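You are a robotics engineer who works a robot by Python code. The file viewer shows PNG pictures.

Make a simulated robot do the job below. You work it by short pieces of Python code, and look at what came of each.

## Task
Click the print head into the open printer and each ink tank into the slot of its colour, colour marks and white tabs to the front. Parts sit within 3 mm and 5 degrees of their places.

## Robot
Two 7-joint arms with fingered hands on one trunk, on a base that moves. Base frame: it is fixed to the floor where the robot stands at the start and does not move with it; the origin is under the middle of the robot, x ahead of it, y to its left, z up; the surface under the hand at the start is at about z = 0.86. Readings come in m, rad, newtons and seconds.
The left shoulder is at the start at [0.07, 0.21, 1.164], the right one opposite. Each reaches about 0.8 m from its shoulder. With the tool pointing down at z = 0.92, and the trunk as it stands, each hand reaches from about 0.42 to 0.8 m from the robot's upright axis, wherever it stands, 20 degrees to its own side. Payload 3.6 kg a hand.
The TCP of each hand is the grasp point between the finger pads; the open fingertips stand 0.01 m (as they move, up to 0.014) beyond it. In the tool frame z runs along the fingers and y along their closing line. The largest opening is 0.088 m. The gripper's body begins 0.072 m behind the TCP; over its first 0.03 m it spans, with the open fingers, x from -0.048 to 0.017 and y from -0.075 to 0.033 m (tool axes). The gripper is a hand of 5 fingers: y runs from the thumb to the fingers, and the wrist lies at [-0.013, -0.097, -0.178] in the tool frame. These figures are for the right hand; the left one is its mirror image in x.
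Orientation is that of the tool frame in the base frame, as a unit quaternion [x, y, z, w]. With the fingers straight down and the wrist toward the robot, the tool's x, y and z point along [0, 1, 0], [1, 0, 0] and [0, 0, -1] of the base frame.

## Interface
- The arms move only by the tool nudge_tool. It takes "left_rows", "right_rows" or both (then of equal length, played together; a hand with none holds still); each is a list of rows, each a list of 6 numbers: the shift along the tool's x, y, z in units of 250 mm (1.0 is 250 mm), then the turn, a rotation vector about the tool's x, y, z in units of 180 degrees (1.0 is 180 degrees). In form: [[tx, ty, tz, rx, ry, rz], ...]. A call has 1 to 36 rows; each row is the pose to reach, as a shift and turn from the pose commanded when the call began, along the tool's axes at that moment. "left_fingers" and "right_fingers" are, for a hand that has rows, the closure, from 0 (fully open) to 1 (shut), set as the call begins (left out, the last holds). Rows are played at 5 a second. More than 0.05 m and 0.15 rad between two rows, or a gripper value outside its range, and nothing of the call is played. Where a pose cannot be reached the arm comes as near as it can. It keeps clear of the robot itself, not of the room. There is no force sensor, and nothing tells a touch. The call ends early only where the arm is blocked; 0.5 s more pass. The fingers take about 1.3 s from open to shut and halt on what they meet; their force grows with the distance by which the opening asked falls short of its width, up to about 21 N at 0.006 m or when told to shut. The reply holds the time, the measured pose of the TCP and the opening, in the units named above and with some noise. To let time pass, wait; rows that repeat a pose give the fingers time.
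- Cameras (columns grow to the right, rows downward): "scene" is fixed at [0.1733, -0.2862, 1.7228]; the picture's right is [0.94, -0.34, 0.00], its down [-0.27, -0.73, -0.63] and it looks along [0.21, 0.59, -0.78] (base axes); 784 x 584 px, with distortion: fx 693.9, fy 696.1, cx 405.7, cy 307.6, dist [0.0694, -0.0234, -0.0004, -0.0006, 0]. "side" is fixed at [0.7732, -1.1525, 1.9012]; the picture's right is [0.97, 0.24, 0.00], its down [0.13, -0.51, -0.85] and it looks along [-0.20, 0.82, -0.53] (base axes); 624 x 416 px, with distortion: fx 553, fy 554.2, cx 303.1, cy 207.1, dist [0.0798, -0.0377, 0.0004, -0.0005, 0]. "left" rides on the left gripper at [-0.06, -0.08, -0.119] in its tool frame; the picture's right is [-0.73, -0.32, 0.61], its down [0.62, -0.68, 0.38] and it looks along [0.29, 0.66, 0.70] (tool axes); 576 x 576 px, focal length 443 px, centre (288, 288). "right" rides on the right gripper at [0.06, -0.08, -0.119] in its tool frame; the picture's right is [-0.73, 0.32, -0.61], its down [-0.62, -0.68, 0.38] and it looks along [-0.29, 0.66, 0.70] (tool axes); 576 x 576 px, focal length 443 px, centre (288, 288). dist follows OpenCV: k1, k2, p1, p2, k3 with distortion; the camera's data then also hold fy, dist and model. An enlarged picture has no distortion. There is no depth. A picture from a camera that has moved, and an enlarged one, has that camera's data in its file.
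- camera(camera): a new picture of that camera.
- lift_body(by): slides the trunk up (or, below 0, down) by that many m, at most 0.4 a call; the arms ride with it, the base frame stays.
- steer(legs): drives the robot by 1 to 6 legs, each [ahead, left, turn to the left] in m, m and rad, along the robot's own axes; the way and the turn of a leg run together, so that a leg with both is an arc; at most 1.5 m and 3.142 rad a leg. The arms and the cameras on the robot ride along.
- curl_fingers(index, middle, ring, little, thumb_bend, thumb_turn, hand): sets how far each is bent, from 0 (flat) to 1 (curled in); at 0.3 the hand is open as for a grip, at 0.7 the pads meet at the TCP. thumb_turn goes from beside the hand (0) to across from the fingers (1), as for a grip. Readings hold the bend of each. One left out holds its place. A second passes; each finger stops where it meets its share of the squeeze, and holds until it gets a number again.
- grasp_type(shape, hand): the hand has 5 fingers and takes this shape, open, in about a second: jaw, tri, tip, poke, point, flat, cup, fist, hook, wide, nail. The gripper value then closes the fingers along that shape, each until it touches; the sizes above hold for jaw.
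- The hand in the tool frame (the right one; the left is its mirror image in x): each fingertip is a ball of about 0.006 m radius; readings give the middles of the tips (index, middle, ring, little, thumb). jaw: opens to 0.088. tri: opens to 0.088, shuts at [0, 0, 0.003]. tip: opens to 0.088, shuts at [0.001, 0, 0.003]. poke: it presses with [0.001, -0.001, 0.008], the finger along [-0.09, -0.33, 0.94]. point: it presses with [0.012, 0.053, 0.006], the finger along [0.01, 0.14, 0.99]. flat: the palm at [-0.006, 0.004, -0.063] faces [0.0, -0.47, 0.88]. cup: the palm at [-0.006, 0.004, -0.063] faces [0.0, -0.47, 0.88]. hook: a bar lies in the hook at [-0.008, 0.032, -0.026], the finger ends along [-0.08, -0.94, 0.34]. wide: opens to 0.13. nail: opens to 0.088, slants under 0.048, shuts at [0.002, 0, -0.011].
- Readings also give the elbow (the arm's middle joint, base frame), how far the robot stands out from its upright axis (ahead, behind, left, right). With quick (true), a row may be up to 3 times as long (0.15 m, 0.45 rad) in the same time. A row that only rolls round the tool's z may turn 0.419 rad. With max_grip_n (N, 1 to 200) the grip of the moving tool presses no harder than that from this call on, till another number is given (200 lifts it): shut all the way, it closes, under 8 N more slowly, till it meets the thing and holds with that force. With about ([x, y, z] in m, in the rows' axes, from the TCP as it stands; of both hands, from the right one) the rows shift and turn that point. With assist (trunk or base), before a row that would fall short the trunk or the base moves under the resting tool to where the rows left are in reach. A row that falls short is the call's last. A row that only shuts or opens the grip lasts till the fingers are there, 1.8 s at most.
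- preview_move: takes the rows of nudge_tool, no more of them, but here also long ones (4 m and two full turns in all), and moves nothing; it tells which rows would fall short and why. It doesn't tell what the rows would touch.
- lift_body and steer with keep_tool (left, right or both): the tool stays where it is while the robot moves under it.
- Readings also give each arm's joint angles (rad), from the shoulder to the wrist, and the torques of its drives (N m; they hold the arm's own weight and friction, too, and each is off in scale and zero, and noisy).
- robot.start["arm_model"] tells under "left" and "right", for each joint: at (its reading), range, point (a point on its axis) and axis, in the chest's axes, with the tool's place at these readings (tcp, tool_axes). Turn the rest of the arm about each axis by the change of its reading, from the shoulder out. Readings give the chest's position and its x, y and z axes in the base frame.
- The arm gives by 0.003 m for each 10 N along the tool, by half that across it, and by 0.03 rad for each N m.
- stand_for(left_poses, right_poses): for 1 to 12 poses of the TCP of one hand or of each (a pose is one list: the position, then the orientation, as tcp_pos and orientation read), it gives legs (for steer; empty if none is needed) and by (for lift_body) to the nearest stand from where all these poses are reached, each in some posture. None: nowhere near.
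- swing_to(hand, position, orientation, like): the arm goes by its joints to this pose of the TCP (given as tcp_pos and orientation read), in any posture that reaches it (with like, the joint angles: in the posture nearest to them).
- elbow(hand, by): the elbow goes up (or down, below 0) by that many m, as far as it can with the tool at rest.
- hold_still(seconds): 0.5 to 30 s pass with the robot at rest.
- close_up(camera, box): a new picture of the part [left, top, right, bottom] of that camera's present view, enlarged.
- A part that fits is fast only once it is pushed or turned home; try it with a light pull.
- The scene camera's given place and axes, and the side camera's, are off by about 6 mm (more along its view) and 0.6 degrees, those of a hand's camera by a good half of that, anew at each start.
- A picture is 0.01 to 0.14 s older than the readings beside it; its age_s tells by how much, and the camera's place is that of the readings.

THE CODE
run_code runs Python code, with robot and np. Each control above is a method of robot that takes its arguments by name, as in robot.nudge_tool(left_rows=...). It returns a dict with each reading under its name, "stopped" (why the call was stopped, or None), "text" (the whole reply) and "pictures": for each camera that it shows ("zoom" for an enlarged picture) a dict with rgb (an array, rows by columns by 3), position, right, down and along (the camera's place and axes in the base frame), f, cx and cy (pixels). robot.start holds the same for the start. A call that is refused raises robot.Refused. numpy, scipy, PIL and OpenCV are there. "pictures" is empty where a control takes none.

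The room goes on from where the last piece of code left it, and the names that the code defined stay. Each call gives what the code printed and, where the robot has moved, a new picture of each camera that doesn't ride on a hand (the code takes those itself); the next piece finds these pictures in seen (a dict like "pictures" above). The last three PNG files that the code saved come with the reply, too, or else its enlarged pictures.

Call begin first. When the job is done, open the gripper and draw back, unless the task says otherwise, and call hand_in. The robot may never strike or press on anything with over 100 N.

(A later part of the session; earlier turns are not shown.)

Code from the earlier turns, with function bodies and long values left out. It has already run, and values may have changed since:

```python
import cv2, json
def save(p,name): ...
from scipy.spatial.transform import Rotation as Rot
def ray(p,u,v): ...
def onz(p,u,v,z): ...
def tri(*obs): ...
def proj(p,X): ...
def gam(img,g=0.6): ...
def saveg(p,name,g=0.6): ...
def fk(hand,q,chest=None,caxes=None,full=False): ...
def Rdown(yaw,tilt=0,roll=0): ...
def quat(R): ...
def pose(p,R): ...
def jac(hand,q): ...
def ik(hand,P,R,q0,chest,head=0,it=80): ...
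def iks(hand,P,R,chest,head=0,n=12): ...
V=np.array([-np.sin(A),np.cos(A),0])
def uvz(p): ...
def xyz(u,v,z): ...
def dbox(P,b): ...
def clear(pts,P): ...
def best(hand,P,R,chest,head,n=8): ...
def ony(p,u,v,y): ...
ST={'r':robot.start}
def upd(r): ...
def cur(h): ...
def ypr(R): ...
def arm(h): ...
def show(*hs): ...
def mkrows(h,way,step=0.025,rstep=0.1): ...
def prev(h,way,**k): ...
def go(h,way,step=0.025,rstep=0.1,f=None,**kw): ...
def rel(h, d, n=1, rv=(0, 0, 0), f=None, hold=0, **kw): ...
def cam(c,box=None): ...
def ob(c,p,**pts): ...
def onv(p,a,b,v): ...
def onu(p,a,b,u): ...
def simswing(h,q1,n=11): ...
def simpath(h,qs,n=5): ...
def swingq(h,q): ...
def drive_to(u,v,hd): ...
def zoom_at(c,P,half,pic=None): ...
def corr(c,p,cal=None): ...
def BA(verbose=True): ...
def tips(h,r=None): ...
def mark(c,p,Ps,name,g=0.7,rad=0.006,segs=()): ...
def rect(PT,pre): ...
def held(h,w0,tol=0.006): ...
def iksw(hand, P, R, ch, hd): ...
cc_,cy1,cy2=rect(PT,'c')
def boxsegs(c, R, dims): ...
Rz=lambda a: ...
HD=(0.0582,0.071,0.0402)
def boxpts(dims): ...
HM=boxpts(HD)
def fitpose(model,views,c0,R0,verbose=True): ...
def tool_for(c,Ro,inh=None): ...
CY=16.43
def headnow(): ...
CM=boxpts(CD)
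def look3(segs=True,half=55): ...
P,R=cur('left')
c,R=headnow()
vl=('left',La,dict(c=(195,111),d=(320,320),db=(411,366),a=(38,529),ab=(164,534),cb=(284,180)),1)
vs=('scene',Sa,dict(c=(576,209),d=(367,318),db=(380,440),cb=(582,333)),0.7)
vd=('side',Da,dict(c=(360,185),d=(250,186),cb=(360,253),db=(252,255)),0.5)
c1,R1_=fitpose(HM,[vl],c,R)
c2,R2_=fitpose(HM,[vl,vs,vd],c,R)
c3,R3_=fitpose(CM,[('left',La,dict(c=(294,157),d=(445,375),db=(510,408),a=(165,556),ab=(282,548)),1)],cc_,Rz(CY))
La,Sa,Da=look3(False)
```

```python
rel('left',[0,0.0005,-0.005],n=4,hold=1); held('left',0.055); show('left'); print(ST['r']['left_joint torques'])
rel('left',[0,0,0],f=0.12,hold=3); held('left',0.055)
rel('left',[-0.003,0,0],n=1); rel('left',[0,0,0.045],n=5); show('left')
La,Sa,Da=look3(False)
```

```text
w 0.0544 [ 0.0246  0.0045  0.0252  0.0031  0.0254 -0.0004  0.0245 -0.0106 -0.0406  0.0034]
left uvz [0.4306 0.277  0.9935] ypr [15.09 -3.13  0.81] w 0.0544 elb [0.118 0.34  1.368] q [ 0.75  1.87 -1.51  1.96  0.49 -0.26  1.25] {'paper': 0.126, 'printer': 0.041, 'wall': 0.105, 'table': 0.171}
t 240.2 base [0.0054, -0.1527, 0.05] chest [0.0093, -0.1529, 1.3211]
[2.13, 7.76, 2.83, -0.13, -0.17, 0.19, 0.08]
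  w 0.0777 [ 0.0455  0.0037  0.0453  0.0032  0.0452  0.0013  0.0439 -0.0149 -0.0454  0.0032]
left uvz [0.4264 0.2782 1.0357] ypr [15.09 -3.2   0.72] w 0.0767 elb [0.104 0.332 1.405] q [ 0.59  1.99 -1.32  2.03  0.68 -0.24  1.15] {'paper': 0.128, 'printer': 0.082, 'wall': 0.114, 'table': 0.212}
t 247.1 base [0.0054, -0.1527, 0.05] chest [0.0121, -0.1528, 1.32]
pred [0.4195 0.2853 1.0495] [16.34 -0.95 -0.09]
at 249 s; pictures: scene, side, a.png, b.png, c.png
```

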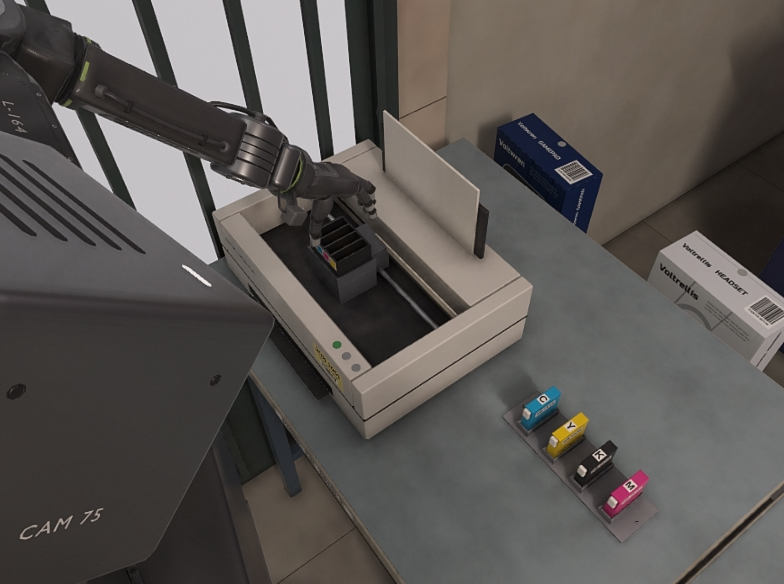

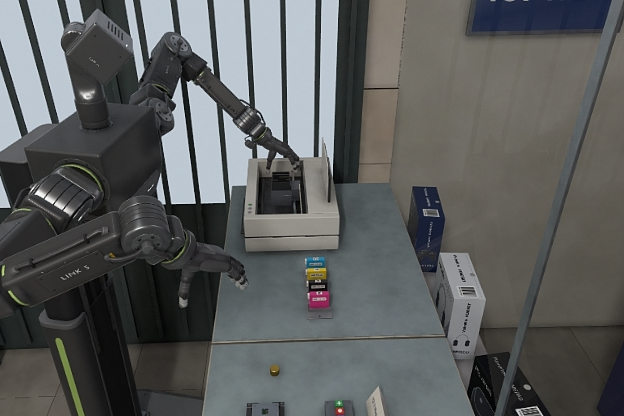

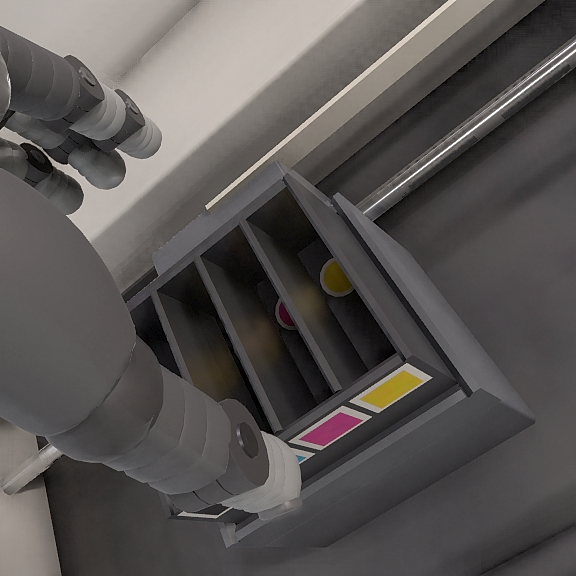

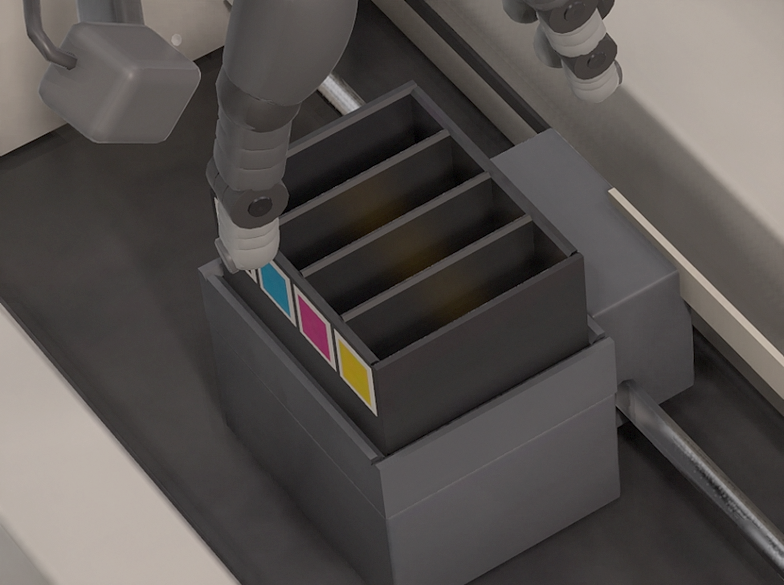

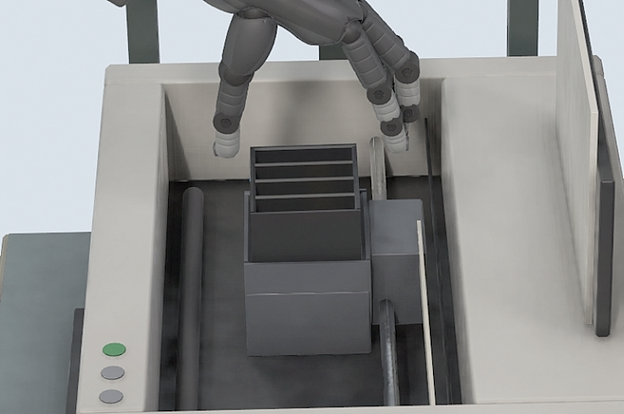

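```python
vl=('left',La,dict(c=(285,174),d=(410,355),a=(168,519)),1)
vs=('scene',Sa,dict(b=(413,80),c=(584,256),d=(374,367)),0.7)
vd=('side',Da,dict(a=(251,147),b=(356,143),c=(360,209),d=(250,213)),0.5)
c2,R2_=fitpose(HM,[vl,vs,vd],np.r_[cc_[:2],1.007],Rz(CY))
S_before=Sa
Rg=Rdown(CY); Pg=np.r_[cc_[:2],c2[2]-0.008]-0.008*Rg[:,0]+0.002*Rg[:,1]
go('left',[(Pg+[0,0,0.025],Rg)],step=0.01); go('left',[(Pg,Rg)],step=0.007); show('left')
rel('left',[0,0,0],f=1.0,hold=3); held('left',0.055); print(ST['r']['left_joint torques'])
La,Sa,Da=look3(False)
```

```text
fit [0.4216 0.2833 1.0087] yaw,pitch,roll [16.63 -0.86  1.04] res mm [-0.4 -0.8 -0.2  0.  -0.7 -0.1 -0.2  0.5 -0.4  0.   0.   0.7 -0.5  0.3 -0.1  0.3 -0.1  0.3 -0.1  0.3]
left uvz [0.4246 0.2781 1.0003] ypr [16.26  0.55  0.16] w 0.0767 elb [0.122 0.336 1.389] q [ 0.55  1.91 -1.32  1.97  0.69 -0.26  1.15] {'paper': 0.124, 'printer': 0.051, 'wall': 0.111, 'table': 0.181}
t 254.1 base [0.0054, -0.1527, 0.05] chest [0.0123, -0.1528, 1.32]
  w 0.0484 [ 0.0305  0.004   0.0317  0.0033  0.0319 -0.0003  0.0315 -0.0097 -0.0337  0.0031]
[3.85, 10.05, 5.63, -0.18, -0.09, 0.81, 0.11]
pred [0.4181 0.2853 1.0146] [17.48  2.81 -0.57]
at 260 s; pictures: scene, side, a.png, b.png, c.png
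```

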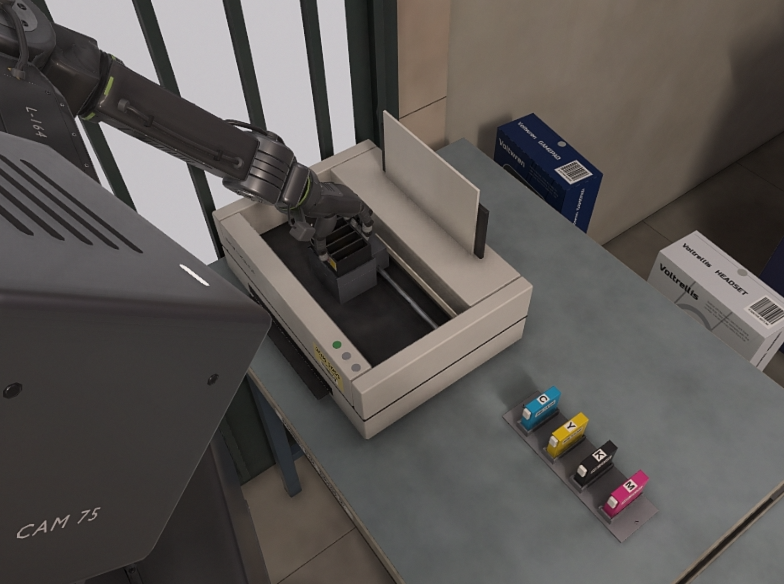

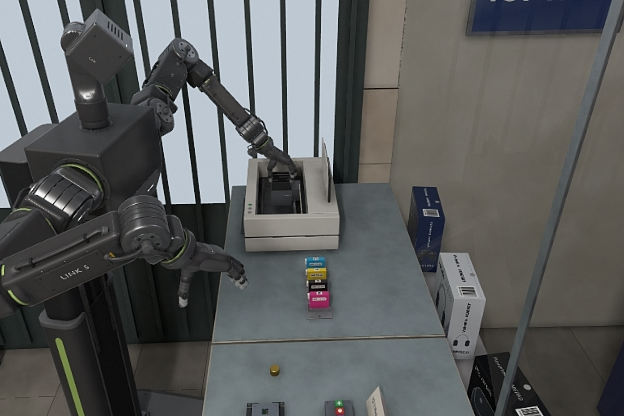

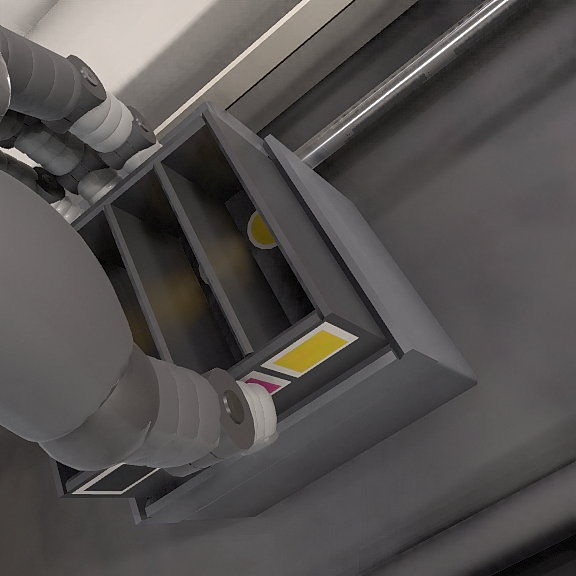

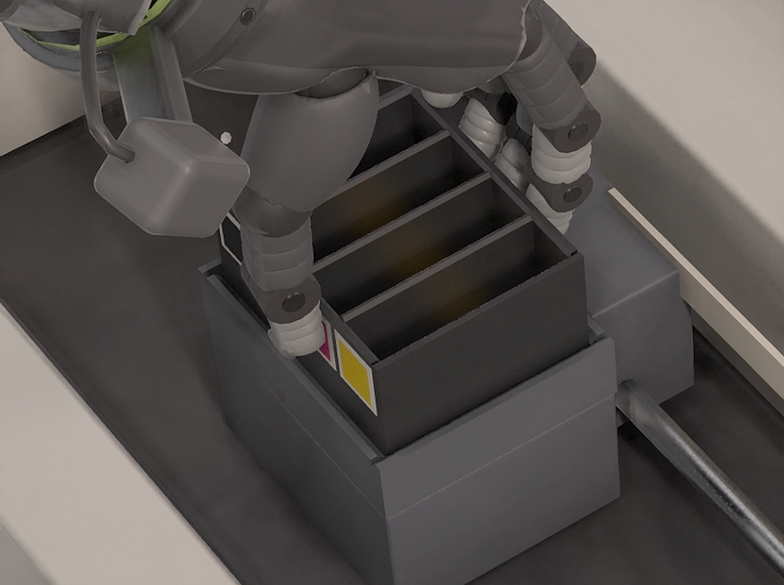

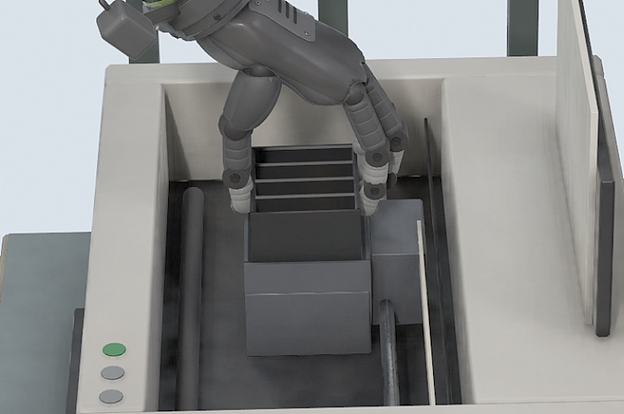

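```python
def track(p0,p1,box,search=45):
    x0,y0,x1,y1=box; a=p0['rgb'][y0:y1,x0:x1].astype(np.float32)
    X0,Y0=max(0,x0-search),max(0,y0-search); b=p1['rgb'][Y0:y1+search,X0:x1+search].astype(np.float32)
    m=cv2.matchTemplate(b,a,cv2.TM_CCOEFF_NORMED); j,i=np.unravel_index(m.argmax(),m.shape)
    def sub(l,c,r): return 0.5*(l-r)/(l-2*c+r+1e-12)
    dx=sub(*m[j,i-1:i+2]) if 0<i<m.shape[1]-1 else 0; dy=sub(*m[j-1:j+2,i]) if 0<j<m.shape[0]-1 else 0
    return np.array([X0+i+dx-x0,Y0+j+dy-y0]),float(m.max())
def dz_of(c,p,P,d):
    q=corr(c,p); g=(proj(q,P+[0,0,0.001])-proj(q,P)); return float(d@g/(g@g)),float((d[0]*g[1]-d[1]*g[0])/(g@g))
def force(h,t0):
    r=ST['r']; p,Rr,J,pts=jac(h,np.array(r[h+'_joint angles'])); C=np.array(r['chest axes']).T
    dt=np.array(r[h+'_joint torques'])-t0; w=np.array([1,1,1.5,1.5,4,4,4.])
    F=np.linalg.lstsq(J[:3].T*w[:,None],dt*w,rcond=None)[0]; return uvz(C@F).round(1)
def sz(): return zoom_at('scene',xyz(0.42,0.284,0.995),65)
t0=np.array(ST['r']['left_joint torques']); z0=cur('left')[0][2]; cmd=0
for k in range(4):
    rel('left',[0,0,-0.003],n=3,hold=1); cmd-=3
    s=sz(); d,sc=track(Sa,s,(345,345,395,425)); d2,sc2=track(Sa,s,(545,245,600,290))
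    print('cmd',cmd,'tcp dz',round((cur('left')[0][2]-z0)*1000,1),'head dz',np.round(dz_of('scene',s,c2,d),1),round(sc,2),np.round(dz_of('scene',s,c2,d2),1),round(sc2,2),'F',force('left',t0),'tips z',np.array(ST['r']['left_fingertips'])[:,2])
Lb,Sb,Db=look3(False)
```

```text
cmd -3 tcp dz -0.4 head dz [-0.1 -0.3] 0.99 [-0.3 -0.3] 0.99 F [-1.  -0.7 -5. ] tips z [ 0.003   0.0028 -0.0003 -0.0107  0.0031]
cmd -6 tcp dz -0.5 head dz [-1.2 -0.9] 0.98 [-1.8 -0.9] 0.98 F [ -0.6  -1.1 -12.1] tips z [ 0.003   0.0028 -0.0003 -0.0107  0.0031]
cmd -9 tcp dz -1.2 head dz [-2.2 -0.7] 0.98 [-3.1 -0.9] 0.98 F [ -1.3  -1.1 -15.4] tips z [ 0.003   0.0028 -0.0003 -0.0102  0.0031]
cmd -12 tcp dz -3.1 head dz [-3.5 -0.6] 0.97 [-4.7 -0.8] 0.97 F [ -4.1  -1.3 -18.9] tips z [ 0.0037  0.0028  0.     -0.0109  0.0022]
pred [0.4167 0.2842 1.0115] [17.34  2.57 -0.11]
at 271 s; pictures: scene, side, a.png, b.png, c.png
```

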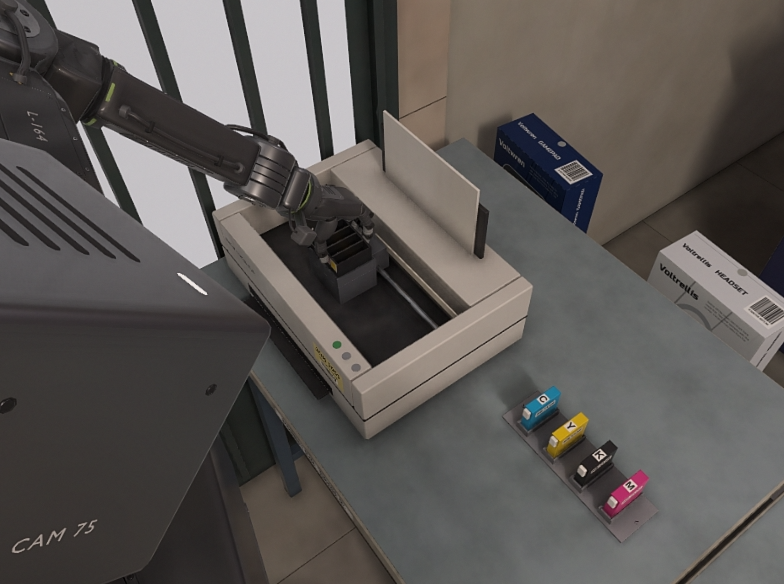

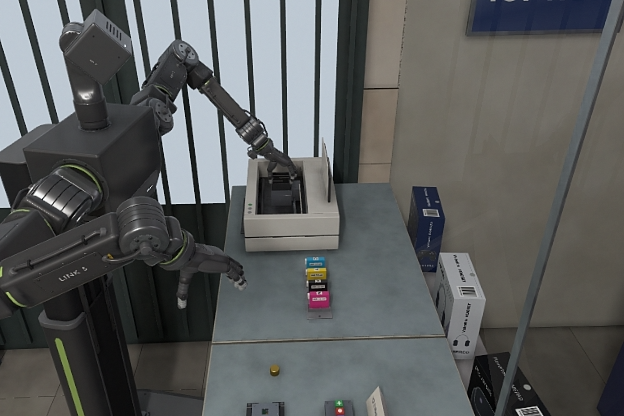

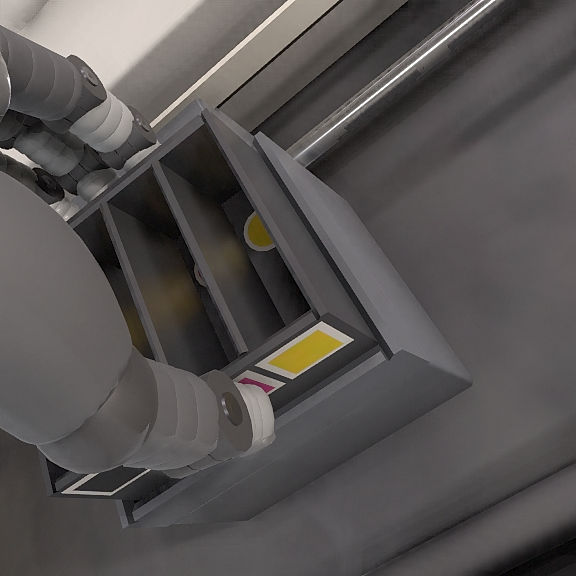

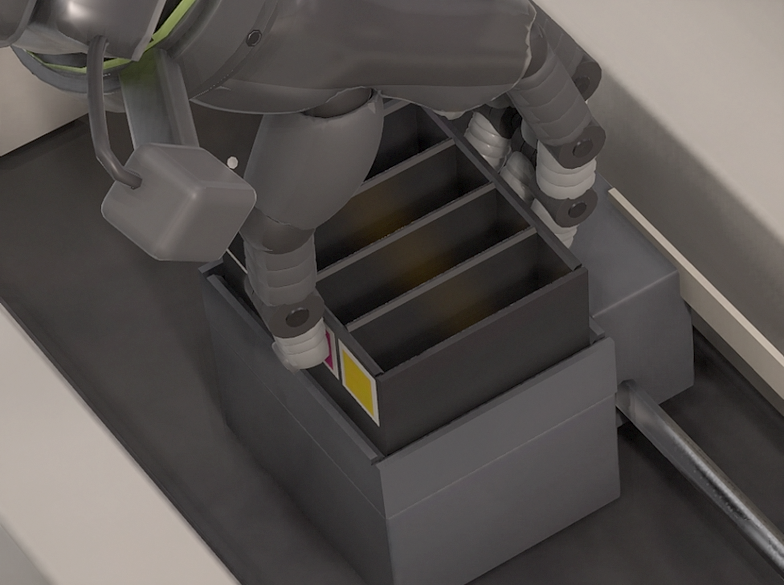

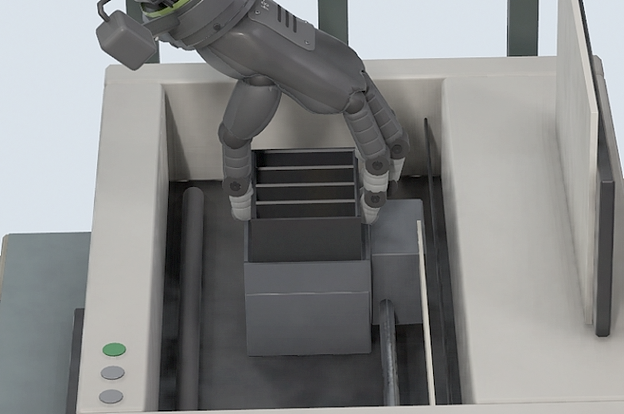

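```python
for k in range(4):
    rel('left',[0.0004,0.0003,-0.003],n=3,hold=1); cmd-=3
    s=sz(); d,sc=track(Sa,s,(345,345,395,425)); d2,sc2=track(Sa,s,(545,245,600,290)); F=force('left',t0)
    print('cmd',cmd,'tcp dz',round((cur('left')[0][2]-z0)*1000,1),'head dz',np.round(dz_of('scene',s,c2,d),1),round(sc,2),np.round(dz_of('scene',s,c2,d2),1),round(sc2,2),'F',F,'tips z',np.array(ST['r']['left_fingertips'])[:,2])
    if F[2]<-33: break
Lb,Sb,Db=look3(False); show('left')
```

```text
cmd -15 tcp dz -6.0 head dz [-3.9  0.4] 0.97 [-4.7  0.5] 0.98 F [ -1.9  -2.4 -17.9] tips z [ 0.0037  0.0028  0.     -0.0099  0.0025]
cmd -18 tcp dz -6.8 head dz [-3.9  0.4] 0.97 [-4.6  0.6] 0.98 F [ -1.5  -3.2 -22.7] tips z [ 0.0037  0.0028  0.     -0.0099  0.0025]
cmd -21 tcp dz -8.0 head dz [-3.9  0.4] 0.97 [-4.6  0.6] 0.97 F [ -0.5  -2.6 -27. ] tips z [ 0.0037  0.0015 -0.0002 -0.0099  0.0025]
cmd -24 tcp dz -12.7 head dz [-3.9  0.4] 0.97 [-4.7  0.6] 0.96 F [ -0.9  -1.9 -28.2] tips z [ 0.0031  0.0015 -0.0002 -0.0099  0.0025]
pred [0.4186 0.2838 1.0019] [17.5   2.25 -0.16]
left uvz [0.4248 0.2769 0.9877] ypr [16.26 -0.    0.57] w 0.0474 elb [0.129 0.339 1.373] q [ 0.59  1.86 -1.37  1.94  0.61 -0.27  1.19] {'paper': 0.127, 'printer': 0.038, 'wall': 0.112, 'table': 0.168}
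t 279.9 base [0.0054, -0.1527, 0.05] chest [0.0074, -0.1577, 1.3196]
at 283 s; pictures: scene, side, a.png, b.png, c.png
```

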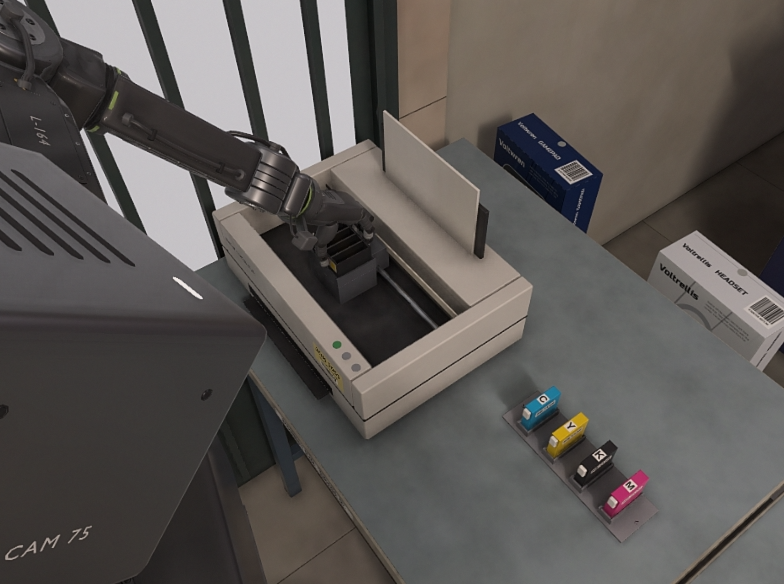

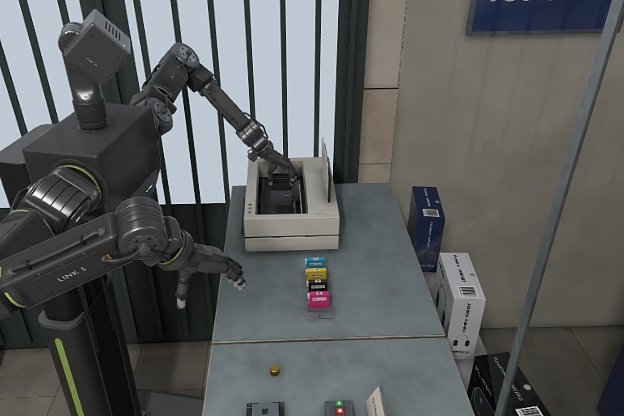

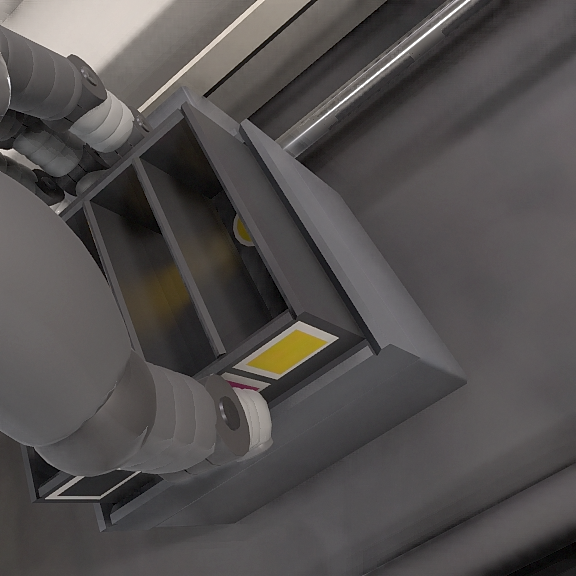

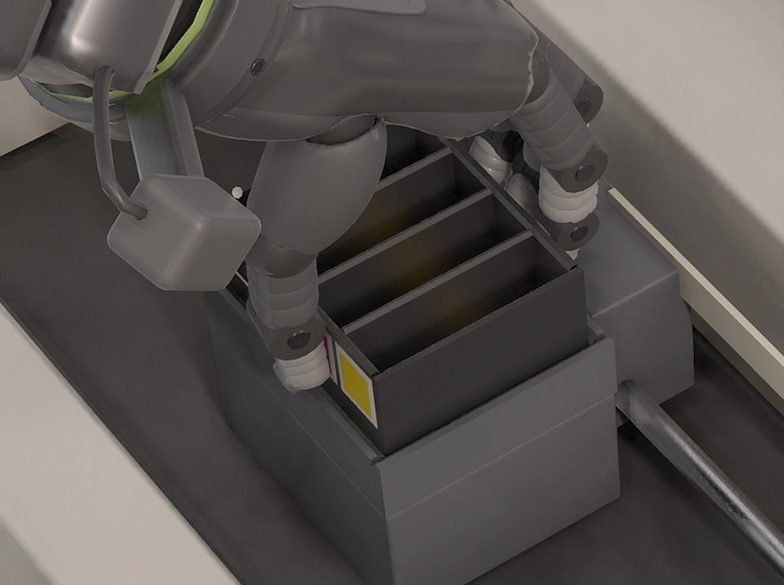

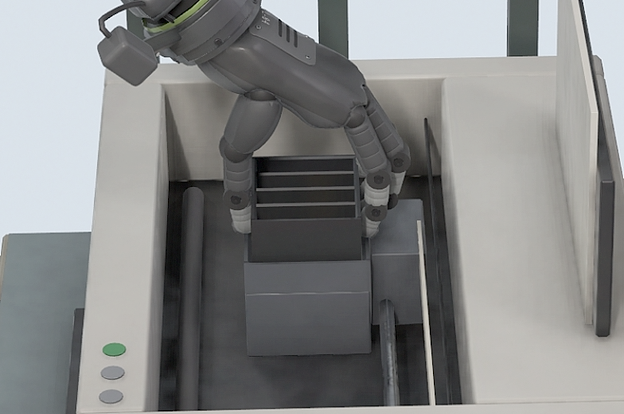

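```python
Sseat=Sb
for dz in [0.008,0.003,0.002,0.002]:
    rel('left',[0,0,dz],n=3,hold=1); cmd+=dz*1000
    s=sz(); d,sc=track(Sseat,s,(345,355,395,435)); d2,sc2=track(Sseat,s,(520,275,590,320)); F=force('left',t0)
    print('cmd',cmd,'tcp dz',round((cur('left')[0][2]-z0)*1000,1),'head dz',np.round(dz_of('scene',s,c2,d),1),round(sc,2),np.round(dz_of('scene',s,c2,d2),1),round(sc2,2),'F',F)
    if F[2]>3: break
rel('left',[0,0,-0.001],f=0.15,hold=3); held('left',0.055)
rel('left',[0,0,0.05],n=5); show('left')
Lb,Sb,Db=look3(False)
```

```text
cmd -16.0 tcp dz -12.2 head dz [ 0. -0.] 1.0 [0. 0.] 0.99 F [-1.2 -0.1 -7.7]
cmd -13.0 tcp dz -9.9 head dz [ 0. -0.] 1.0 [0. 0.] 0.99 F [-1.1  0.9 -1.7]
cmd -11.0 tcp dz -9.6 head dz [ 0.1 -0.1] 0.99 [-0.1 -0.1] 0.98 F [-1.4  1.9  3.4]
  w 0.0732 [ 0.0431  0.0027  0.0426  0.0025  0.0443  0.0004  0.0424 -0.0124 -0.0453  0.0021]
left uvz [0.4253 0.277  1.0402] ypr [16.35  0.53  0.32] w 0.0722 elb [0.117 0.326 1.418] q [ 0.45  2.   -1.18  2.02  0.89 -0.25  1.02] {'paper': 0.124, 'printer': 0.089, 'wall': 0.12, 'table': 0.219}
t 293.9 base [0.0054, -0.1527, 0.05] chest [0.0113, -0.1536, 1.322]
pred [0.4191 0.284  1.0544] [17.58  2.78 -0.4 ]
at 296 s; pictures: scene, side, a.png, b.png, c.png
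```

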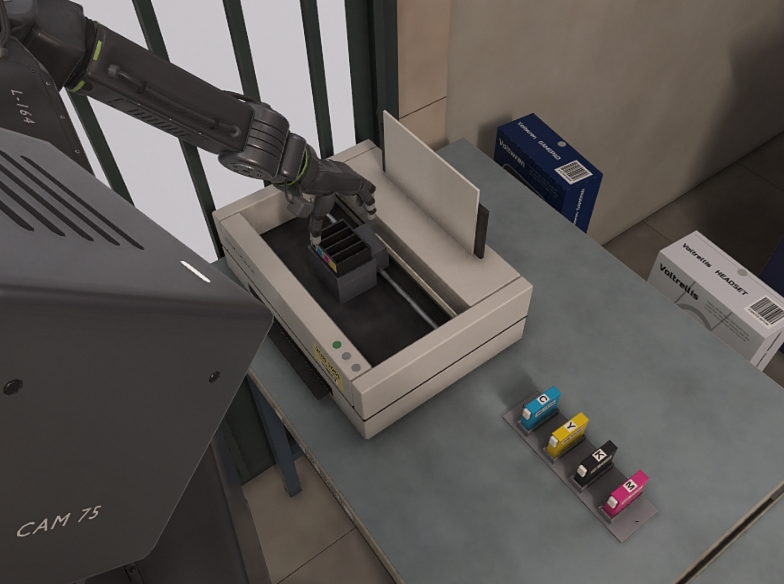

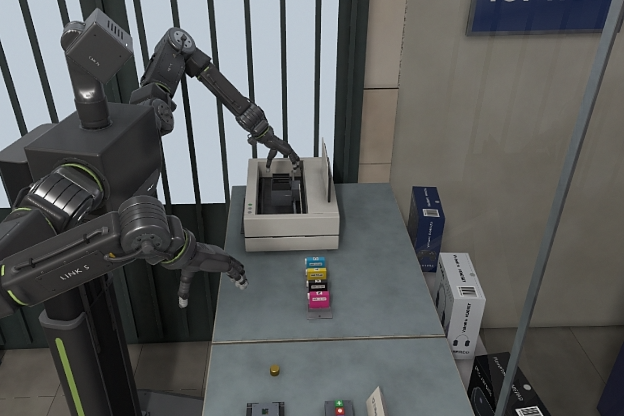

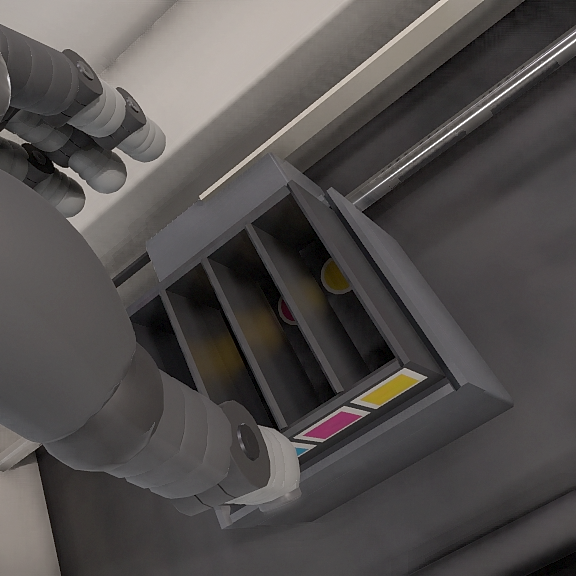

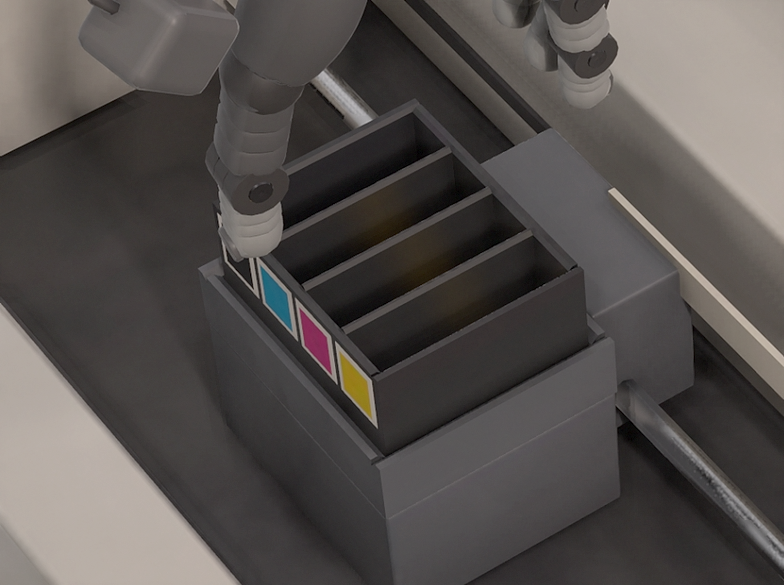

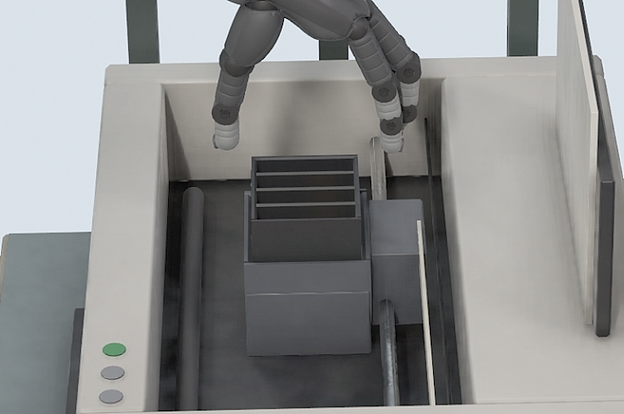

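```python
vl=('left',Lb,dict(c=(291,180),d=(408,362)),1)
vs=('scene',Sb,dict(b=(415,99),c=(583,269),d=(374,378)),0.7)
vd=('side',Db,dict(a=(251,157),b=(357,155),c=(361,217),d=(250,220)),0.5)
cH,RH=fitpose(HM,[vl,vs,vd],np.r_[cc_[:2],1.002],Rz(CY)); fitpose(HM,[vs,vd],np.r_[cc_[:2],1.002],Rz(CY))
S_head=Sb; D_head=Db
go('left',[(xyz(0.39,0.315,1.06),Rdown(CY))]); show('left')
L20=zoom_at('left',cH,160); saveg(L20,'a.png',0.6)
go('left',[(xyz(0.42,0.1,1.07),Rdown(17)),(xyz(0.47,-0.04,1.04),Rdown(17))]); show('left')
L21=cam('left'); saveg(L21,'b.png',0.8)
S21=zoom_at('scene',xyz(0.51,-0.06,0.90),65); saveg(S21,'c.png',0.8)
```

```text
fit [0.4221 0.2843 1.0031] yaw,pitch,roll [16.19  0.35 -0.28] res mm [-0.3 -0.3 -0.1  0.1 -0.   0.2 -0.2  0.1 -0.1  0.3 -0.  -0.2  0.1 -0.  -0.2  0.3  0.1 -0.1]
fit [0.4222 0.2843 1.0032] yaw,pitch,roll [16.27  0.05 -0.6 ] res mm [ 0.   0.1 -0.1 -0.2  0.   0.2 -0.  -0.1  0.1 -0.1 -0.1  0.1  0.1 -0.1]
left uvz [0.3894 0.3173 1.0585] ypr [16.26 -0.41 -0.55] w 0.0722 elb [0.105 0.312 1.464] q [ 0.38  2.15 -1.28  2.01  0.93 -0.01  0.99] {'paper': 0.161, 'printer': 0.107, 'wall': 0.125, 'table': 0.237}
t 299.2 base [0.0054, -0.1527, 0.05] chest [0.0113, -0.1536, 1.3219]
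left uvz [ 0.471  -0.0418  1.0386] ypr [17.15  0.07  0.09] w 0.0722 elb [0.291 0.251 1.243] q [ 1.06  1.08 -1.38  2.23  0.58 -1.41  1.46] {'paper': 0.168, 'printer': 0.12, 'wall': 0.195, 'table': 0.217}
t 305.1 base [0.0054, -0.1527, 0.05] chest [0.0114, -0.1533, 1.3219]
at 307 s; pictures: scene, side, a.png, b.png, c.png
```

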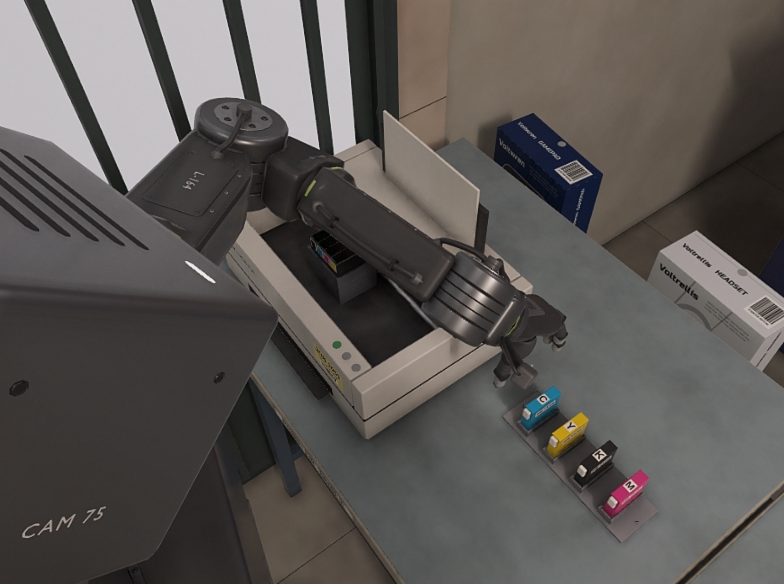

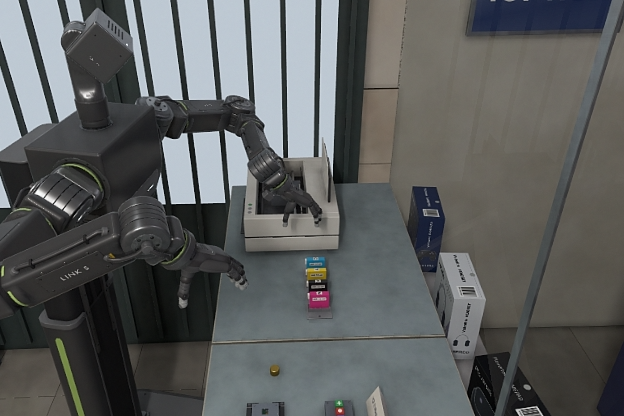

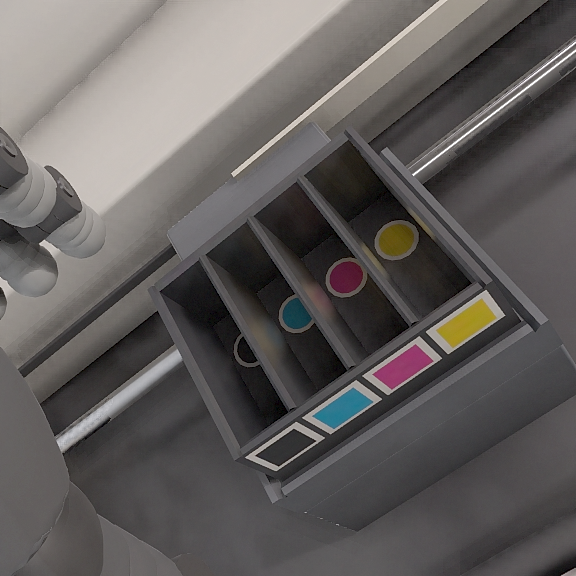

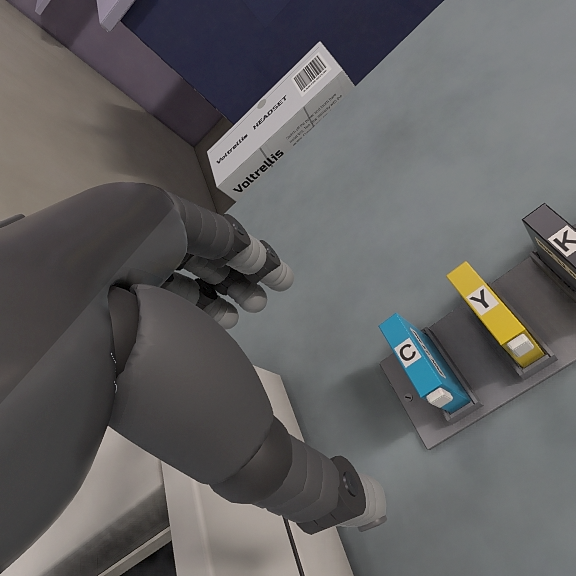

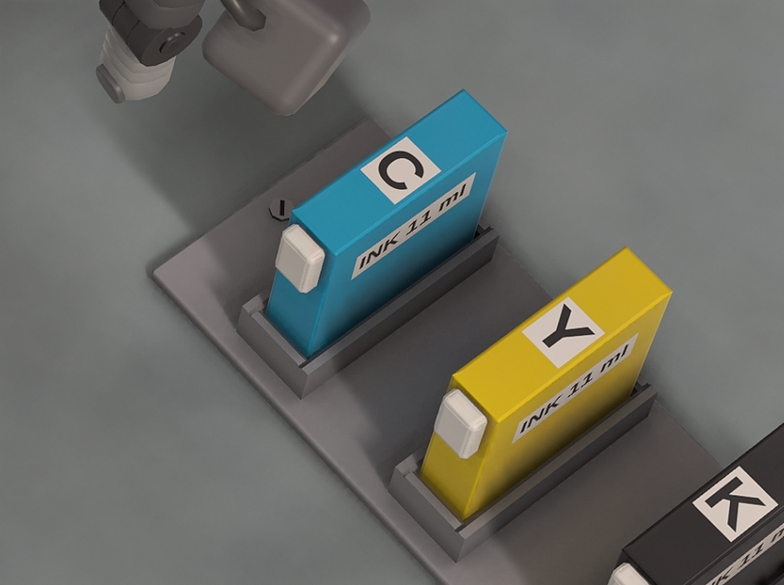

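```python
L21z=zoom_at('left',xyz(0.51,-0.08,0.90),110,L21); saveg(L21z,'a.png',0.8)
S22=zoom_at('scene',xyz(0.51,-0.175,0.90),65); saveg(S22,'b.png',0.8)
D22=zoom_at('side',xyz(0.51,-0.13,0.90),52); saveg(D22,'c.png',0.8)
for bu,bv,hd,dz in [(-0.04,-0.148,2.9,0.16),(-0.04,-0.09,2.9,0.16),(-0.01,-0.07,0,0.16),(-0.01,-0.07,0,0.2)]:
    ch=xyz(bu,bv,1.163+dz)
    for lean in (0,10):
        print(bu,bv,hd,dz,lean)
        R=Rot.from_rotvec(-np.radians(lean)*V).as_matrix()@Rdown(-73.6)
        for name,P in [('M',xyz(0.51,-0.2,0.91)),('Mh',xyz(0.51,-0.2,1.0)),('C',xyz(0.51,-0.05,0.91)),('mid',xyz(0.45,0.05,1.07)),('cK',xyz(0.42,0.31,1.03)),('cKh',xyz(0.42,0.31,1.085))]:
            o=iksw('left',P,R,ch,np.radians(hd)); print('   ',name,len(o),*(o[0] if o else []))
```

```text
-0.04 -0.148 2.9 0.16 0
    M 4 0.62 0.088 [ 1.03  0.53 -1.44  1.21  1.7  -0.79 -0.9 ] [0.34 0.11 1.18]
    Mh 4 0.5 0.122 [ 1.16  0.63 -1.41  1.42  1.67 -0.91 -0.71] [0.35 0.13 1.22]
    C 4 0.54 0.008 [ 0.93  0.87 -1.34  1.34  1.87 -0.87 -1.19] [0.3 0.2 1.2]
    mid 4 0.42 0.048 [ 1.47  1.4  -1.71  1.84  2.08 -1.   -1.12] [0.23 0.31 1.31]
    cK 4 0.05 0.048 [ 0.9   1.59 -1.33  1.2   2.4  -1.36 -1.96] [0.17 0.33 1.32]
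    cKh 3 0.0 0.048 [ 0.34  1.7  -0.74  1.26  2.46 -1.41 -1.91] [0.16 0.33 1.35]
-0.04 -0.148 2.9 0.16 10
    M 4 0.51 0.066 [ 0.73  0.51 -1.    1.38  1.2  -0.91 -0.84] [0.3  0.11 1.13]
    Mh 4 0.64 0.129 [ 1.19  0.68 -1.49  1.58  1.46 -0.77 -0.58] [0.35 0.15 1.23]
    C 4 0.48 0.008 [ 0.55  0.83 -0.81  1.49  1.45 -0.94 -1.14] [0.26 0.21 1.14]
    mid 4 0.54 0.063 [ 1.07  1.48 -1.29  1.97  1.92 -0.88 -1.11] [0.2  0.32 1.3 ]
    cK 4 0.24 0.048 [ 0.95  1.69 -1.45  1.33  2.5  -1.18 -2.11] [0.15 0.34 1.33]
    cKh 3 0.13 0.048 [ 1.05  1.76 -1.38  1.39  2.42 -1.29 -1.98] [0.13 0.34 1.34]
-0.04 -0.09 2.9 0.16 0
    M 4 0.4 0.073 [ 0.84  0.29 -1.    1.08  1.31 -1.02 -0.88] [0.32 0.1  1.13]
    Mh 4 0.51 0.114 [ 1.19  0.46 -1.43  1.3   1.63 -0.9  -0.65] [0.36 0.14 1.22]
    C 4 0.58 0.008 [ 0.97  0.75 -1.38  1.32  1.79 -0.83 -1.06] [0.32 0.23 1.19]
    mid 4 0.5 0.048 [ 1.48  1.28 -1.71  1.89  2.   -0.92 -0.94] [0.26 0.35 1.31]
    cK 4 0.19 0.048 [ 0.9   1.62 -1.32  1.44  2.36 -1.22 -1.8 ] [0.16 0.39 1.32]
    cKh 3 0.08 0.048 [ 1.    1.68 -1.27  1.5   2.32 -1.34 -1.69] [0.15 0.4  1.33]
-0.04 -0.09 2.9 0.16 10
    M 4 0.52 0.066 [ 0.8   0.36 -1.06  1.25  1.15 -0.89 -0.78] [0.31 0.12 1.13]
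    Mh 4 0.65 0.119 [ 1.22  0.52 -1.51  1.46  1.41 -0.77 -0.5 ] [0.36 0.15 1.23]
    C 4 0.49 0.008 [ 0.62  0.72 -0.89  1.48  1.34 -0.92 -1.  ] [0.28 0.24 1.14]
    mid 4 0.49 0.063 [ 1.13  1.35 -1.33  2.02  1.75 -0.86 -0.87] [0.23 0.36 1.29]
    cK 4 0.38 0.048 [ 0.95  1.72 -1.43  1.56  2.43 -1.03 -1.95] [0.14 0.4  1.34]
    cKh 4 0.26 0.045 [ 1.05  1.78 -1.37  1.62  2.37 -1.15 -1.82] [0.12 0.4  1.35]
-0.01 -0.07 0 0.16 0
    M 4 0.42 0.063 [ 0.77  0.37 -1.01  1.26  1.23 -0.99 -0.71] [0.35 0.13 1.12]
    Mh 4 0.57 0.088 [ 1.19  0.53 -1.47  1.47  1.53 -0.85 -0.47] [0.4  0.16 1.22]
    C 4 0.69 0.008 [ 0.96  0.85 -1.45  1.51  1.71 -0.73 -0.89] [0.35 0.26 1.2 ]
    mid 4 0.45 0.048 [ 1.1   1.38 -1.31  2.06  1.84 -0.93 -0.78] [0.28 0.37 1.29]
    cK 4 0.31 0.034 [ 0.95  1.79 -1.47  1.64  2.41 -1.1  -1.81] [0.18 0.41 1.35]
    cKh 3 0.19 0.032 [ 1.04  1.86 -1.4   1.7   2.37 -1.23 -1.69] [0.16 0.41 1.36]
-0.01 -0.07 0 0.16 10
    M 4 0.85 0.088 [ 1.11  0.49 -1.64  1.41  1.26 -0.57 -0.39] [0.39 0.15 1.2 ]
    Mh 4 0.66 0.094 [ 1.21  0.57 -1.54  1.61  1.27 -0.76 -0.29] [0.4  0.17 1.23]
    C 4 0.54 0.008 [ 0.54  0.79 -0.88  1.65  1.24 -0.87 -0.84] [0.3  0.27 1.14]
    mid 4 0.33 0.063 [ 0.32  1.33 -0.47  2.18  1.57 -0.97 -0.72] [0.25 0.38 1.25]
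    cK 4 0.43 0.03 [ 1.05  1.88 -1.6   1.75  2.44 -0.94 -1.95] [0.15 0.41 1.35]
    cKh 4 0.34 0.03 [ 1.14  1.95 -1.5   1.8   2.37 -1.08 -1.81] [0.13 0.42 1.36]
-0.01 -0.07 0 0.2 0
    M 4 0.5 0.083 [ 0.75  0.32 -1.03  1.13  1.25 -0.92 -0.82] [0.34 0.12 1.15]
    Mh 4 0.63 0.101 [ 1.13  0.5  -1.5   1.39  1.53 -0.78 -0.53] [0.4  0.15 1.25]
    C 4 0.45 0.008 [ 0.56  0.68 -0.87  1.39  1.41 -0.97 -1.  ] [0.31 0.23 1.16]
    mid 4 0.5 0.048 [ 1.03  1.35 -1.35  2.02  1.8  -0.85 -0.83] [0.28 0.37 1.32]
    cK 4 0.4 0.037 [ 0.87  1.72 -1.51  1.58  2.46 -1.02 -1.91] [0.19 0.41 1.38]
    cKh 4 0.28 0.033 [ 0.98  1.81 -1.45  1.66  2.4  -1.13 -1.78] [0.17 0.41 1.39]
-0.01 -0.07 0 0.2 10
    M 4 0.62 0.077 [ 0.71  0.38 -1.09  1.29  1.05 -0.8  -0.69] [0.34 0.14 1.15]
    Mh 4 0.41 0.112 [ 0.79  0.45 -1.02  1.53  1.02 -1.   -0.53] [0.35 0.15 1.17]
    C 4 0.62 0.008 [ 0.52  0.75 -0.92  1.53  1.26 -0.8  -0.93] [0.3  0.25 1.16]
    mid 4 0.38 0.063 [ 0.27  1.29 -0.53  2.14  1.5  -0.9  -0.77] [0.25 0.37 1.28]
    cK 4 0.44 0.029 [ 1.61  1.85 -2.11  1.69  2.27 -0.97 -1.91] [0.15 0.42 1.35]
    cKh 4 0.44 0.03 [ 1.08  1.9  -1.57  1.76  2.41 -0.97 -1.91] [0.14 0.42 1.4 ]
at 311 s; pictures: a.png, b.png, c.png
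```

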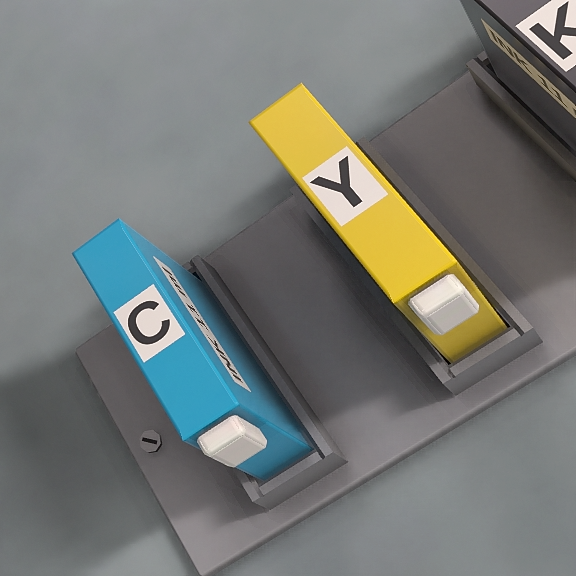

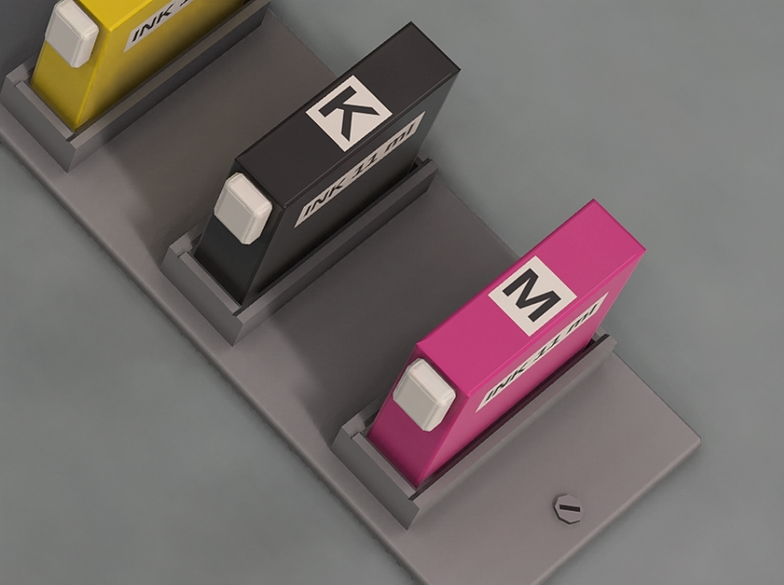

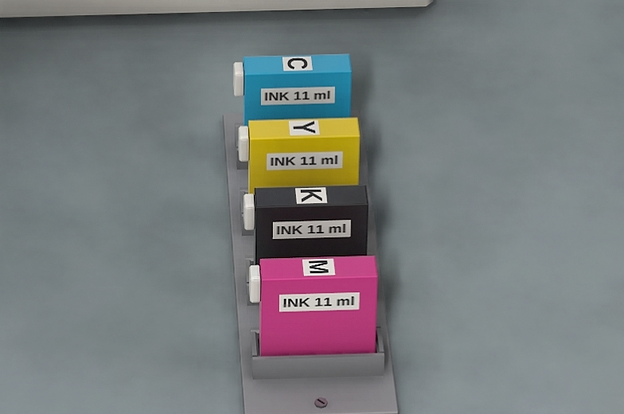

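```python
ob('left',L21z,Cb=(73,253),Cc=(121,219),Cd=(239,405),Ca=(182,440),Yb=(249,120),Yc=(302,83),Yd=(458,263),Ya=(393,303))
ob('scene',S21,Cb=(463,89),Cc=(508,131),Cd=(335,255),Ca=(293,211),Yb=(625,246),Yc=(673,293),Yd=(497,423),Ya=(452,374))
ob('scene',S22,Kb=(411,21),Kc=(461,69),Kd=(284,207),Ka=(237,158),Mb=(594,198),Mc=(647,250),Md=(468,396),Ma=(417,343))
ob('side',D22,Ca=(244,57),Cb=(350,54),Cc=(351,71),Cd=(244,75),Ya=(249,121),Yb=(358,117),Yc=(360,136),Yd=(249,139),Ka=(255,188),Kb=(366,185),Kc=(368,204),Kd=(255,208),Ma=(260,258),Mb=(375,255),Mc=(376,276),Md=(260,280))
ob('left',L20,Ha=(236,460),Hb=(150,289),Hc=(349,128),Hd=(492,282))
ob('scene',S_head,Hb=(415,99),Hc=(583,269),Hd=(374,378))
ob('side',D_head,Ha=(251,157),Hb=(357,155),Hc=(361,217),Hd=(250,220))
PT=BA()
TK={k:rect(PT,k) for k in 'CYKM'}; cH,_,_=rect(PT,'H'); rect(PT,'c')
q=corr('left',L20); RH=Rz(16.35)
for uv in [(201,256),(250,217),(300,179),(293,409),(353,366),(414,323)]: print('div',RH.T@(onz(q,*uv,cH[2])-cH))
for uv in [(396,240),(346,277),(298,314)]: print('dot',RH.T@(onz(q,*uv,cH[2]-0.036)-cH))
r=drive_to(-0.04,-0.118,0.05)
def RT(yaw=-73.6,lean=12): return Rot.from_rotvec(-np.radians(lean)*V).as_matrix()@Rdown(yaw)
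r=upd(robot.grasp_type(shape='tri',hand='left'))
go('left',[(xyz(0.49,-0.12,1.02),RT())],f=0.6); show('left')
L23=cam('left'); saveg(L23,'a.png',0.8)
```

```text
res right Yb [-0.7 -1.1]
  res right Cc [1.4 1.3]
rms 0.4048841093975855
scene [-3.3 -0.3  1.1] [-0.47  0.11  0.53]
side [0.2 5.  0. ] [ 0.04  0.17 -0.06]
left [-1.5 -0.   3.7] [-0.36  0.01  0.01]
right [ 1.5 -1.4  1.7] [-0.12  0.08  0.04]
C centre [ 0.5137 -0.0511  0.9195] len 0.0517 0.0139 yaw 15.76 105.11
Y centre [ 0.513  -0.1011  0.9194] len 0.0521 0.014 yaw 15.87 104.67
K centre [ 0.5125 -0.1512  0.9195] len 0.0515 0.0136 yaw 15.99 105.39
M centre [ 0.5117 -0.2011  0.9196] len 0.052 0.0138 yaw 16.04 105.91
H centre [0.4224 0.2845 1.0029] len 0.0581 0.0706 yaw 16.26 106.32
c centre [0.4225 0.2839 0.9794] len 0.0671 0.0798 yaw 16.49 106.35
div [0.0262 0.0172 0.    ]
div [ 0.0261 -0.0003  0.    ]
div [ 0.0255 -0.017   0.    ]
div [-0.0269  0.017   0.    ]
div [-0.0267 -0.0004  0.    ]
div [-0.0267 -0.0171  0.    ]
dot [ 0.0145 -0.0256 -0.036 ]
dot [ 0.0145 -0.0081 -0.036 ]
dot [ 0.0142  0.0096 -0.036 ]
[[-0.007733419140457043, 0.028583402281592278, 0]] took 9.5 base uv [-0.0406 -0.1226  0.048 ]
left uvz [ 0.4913 -0.1197  1.0209] ypr [-73.67   0.41  11.77] w 0.0349 elb [0.334 0.232 1.263] q [ 1.28  0.9  -1.59  1.83  1.44 -0.72 -0.51] {'paper': 0.116, 'printer': 0.13, 'wall': 0.215, 'table': 0.2}
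t 320.8 base [-0.003, -0.1291, 0.048] chest [0.0034, -0.1261, 1.3221]
at 322 s; pictures: scene, side, a.png
```

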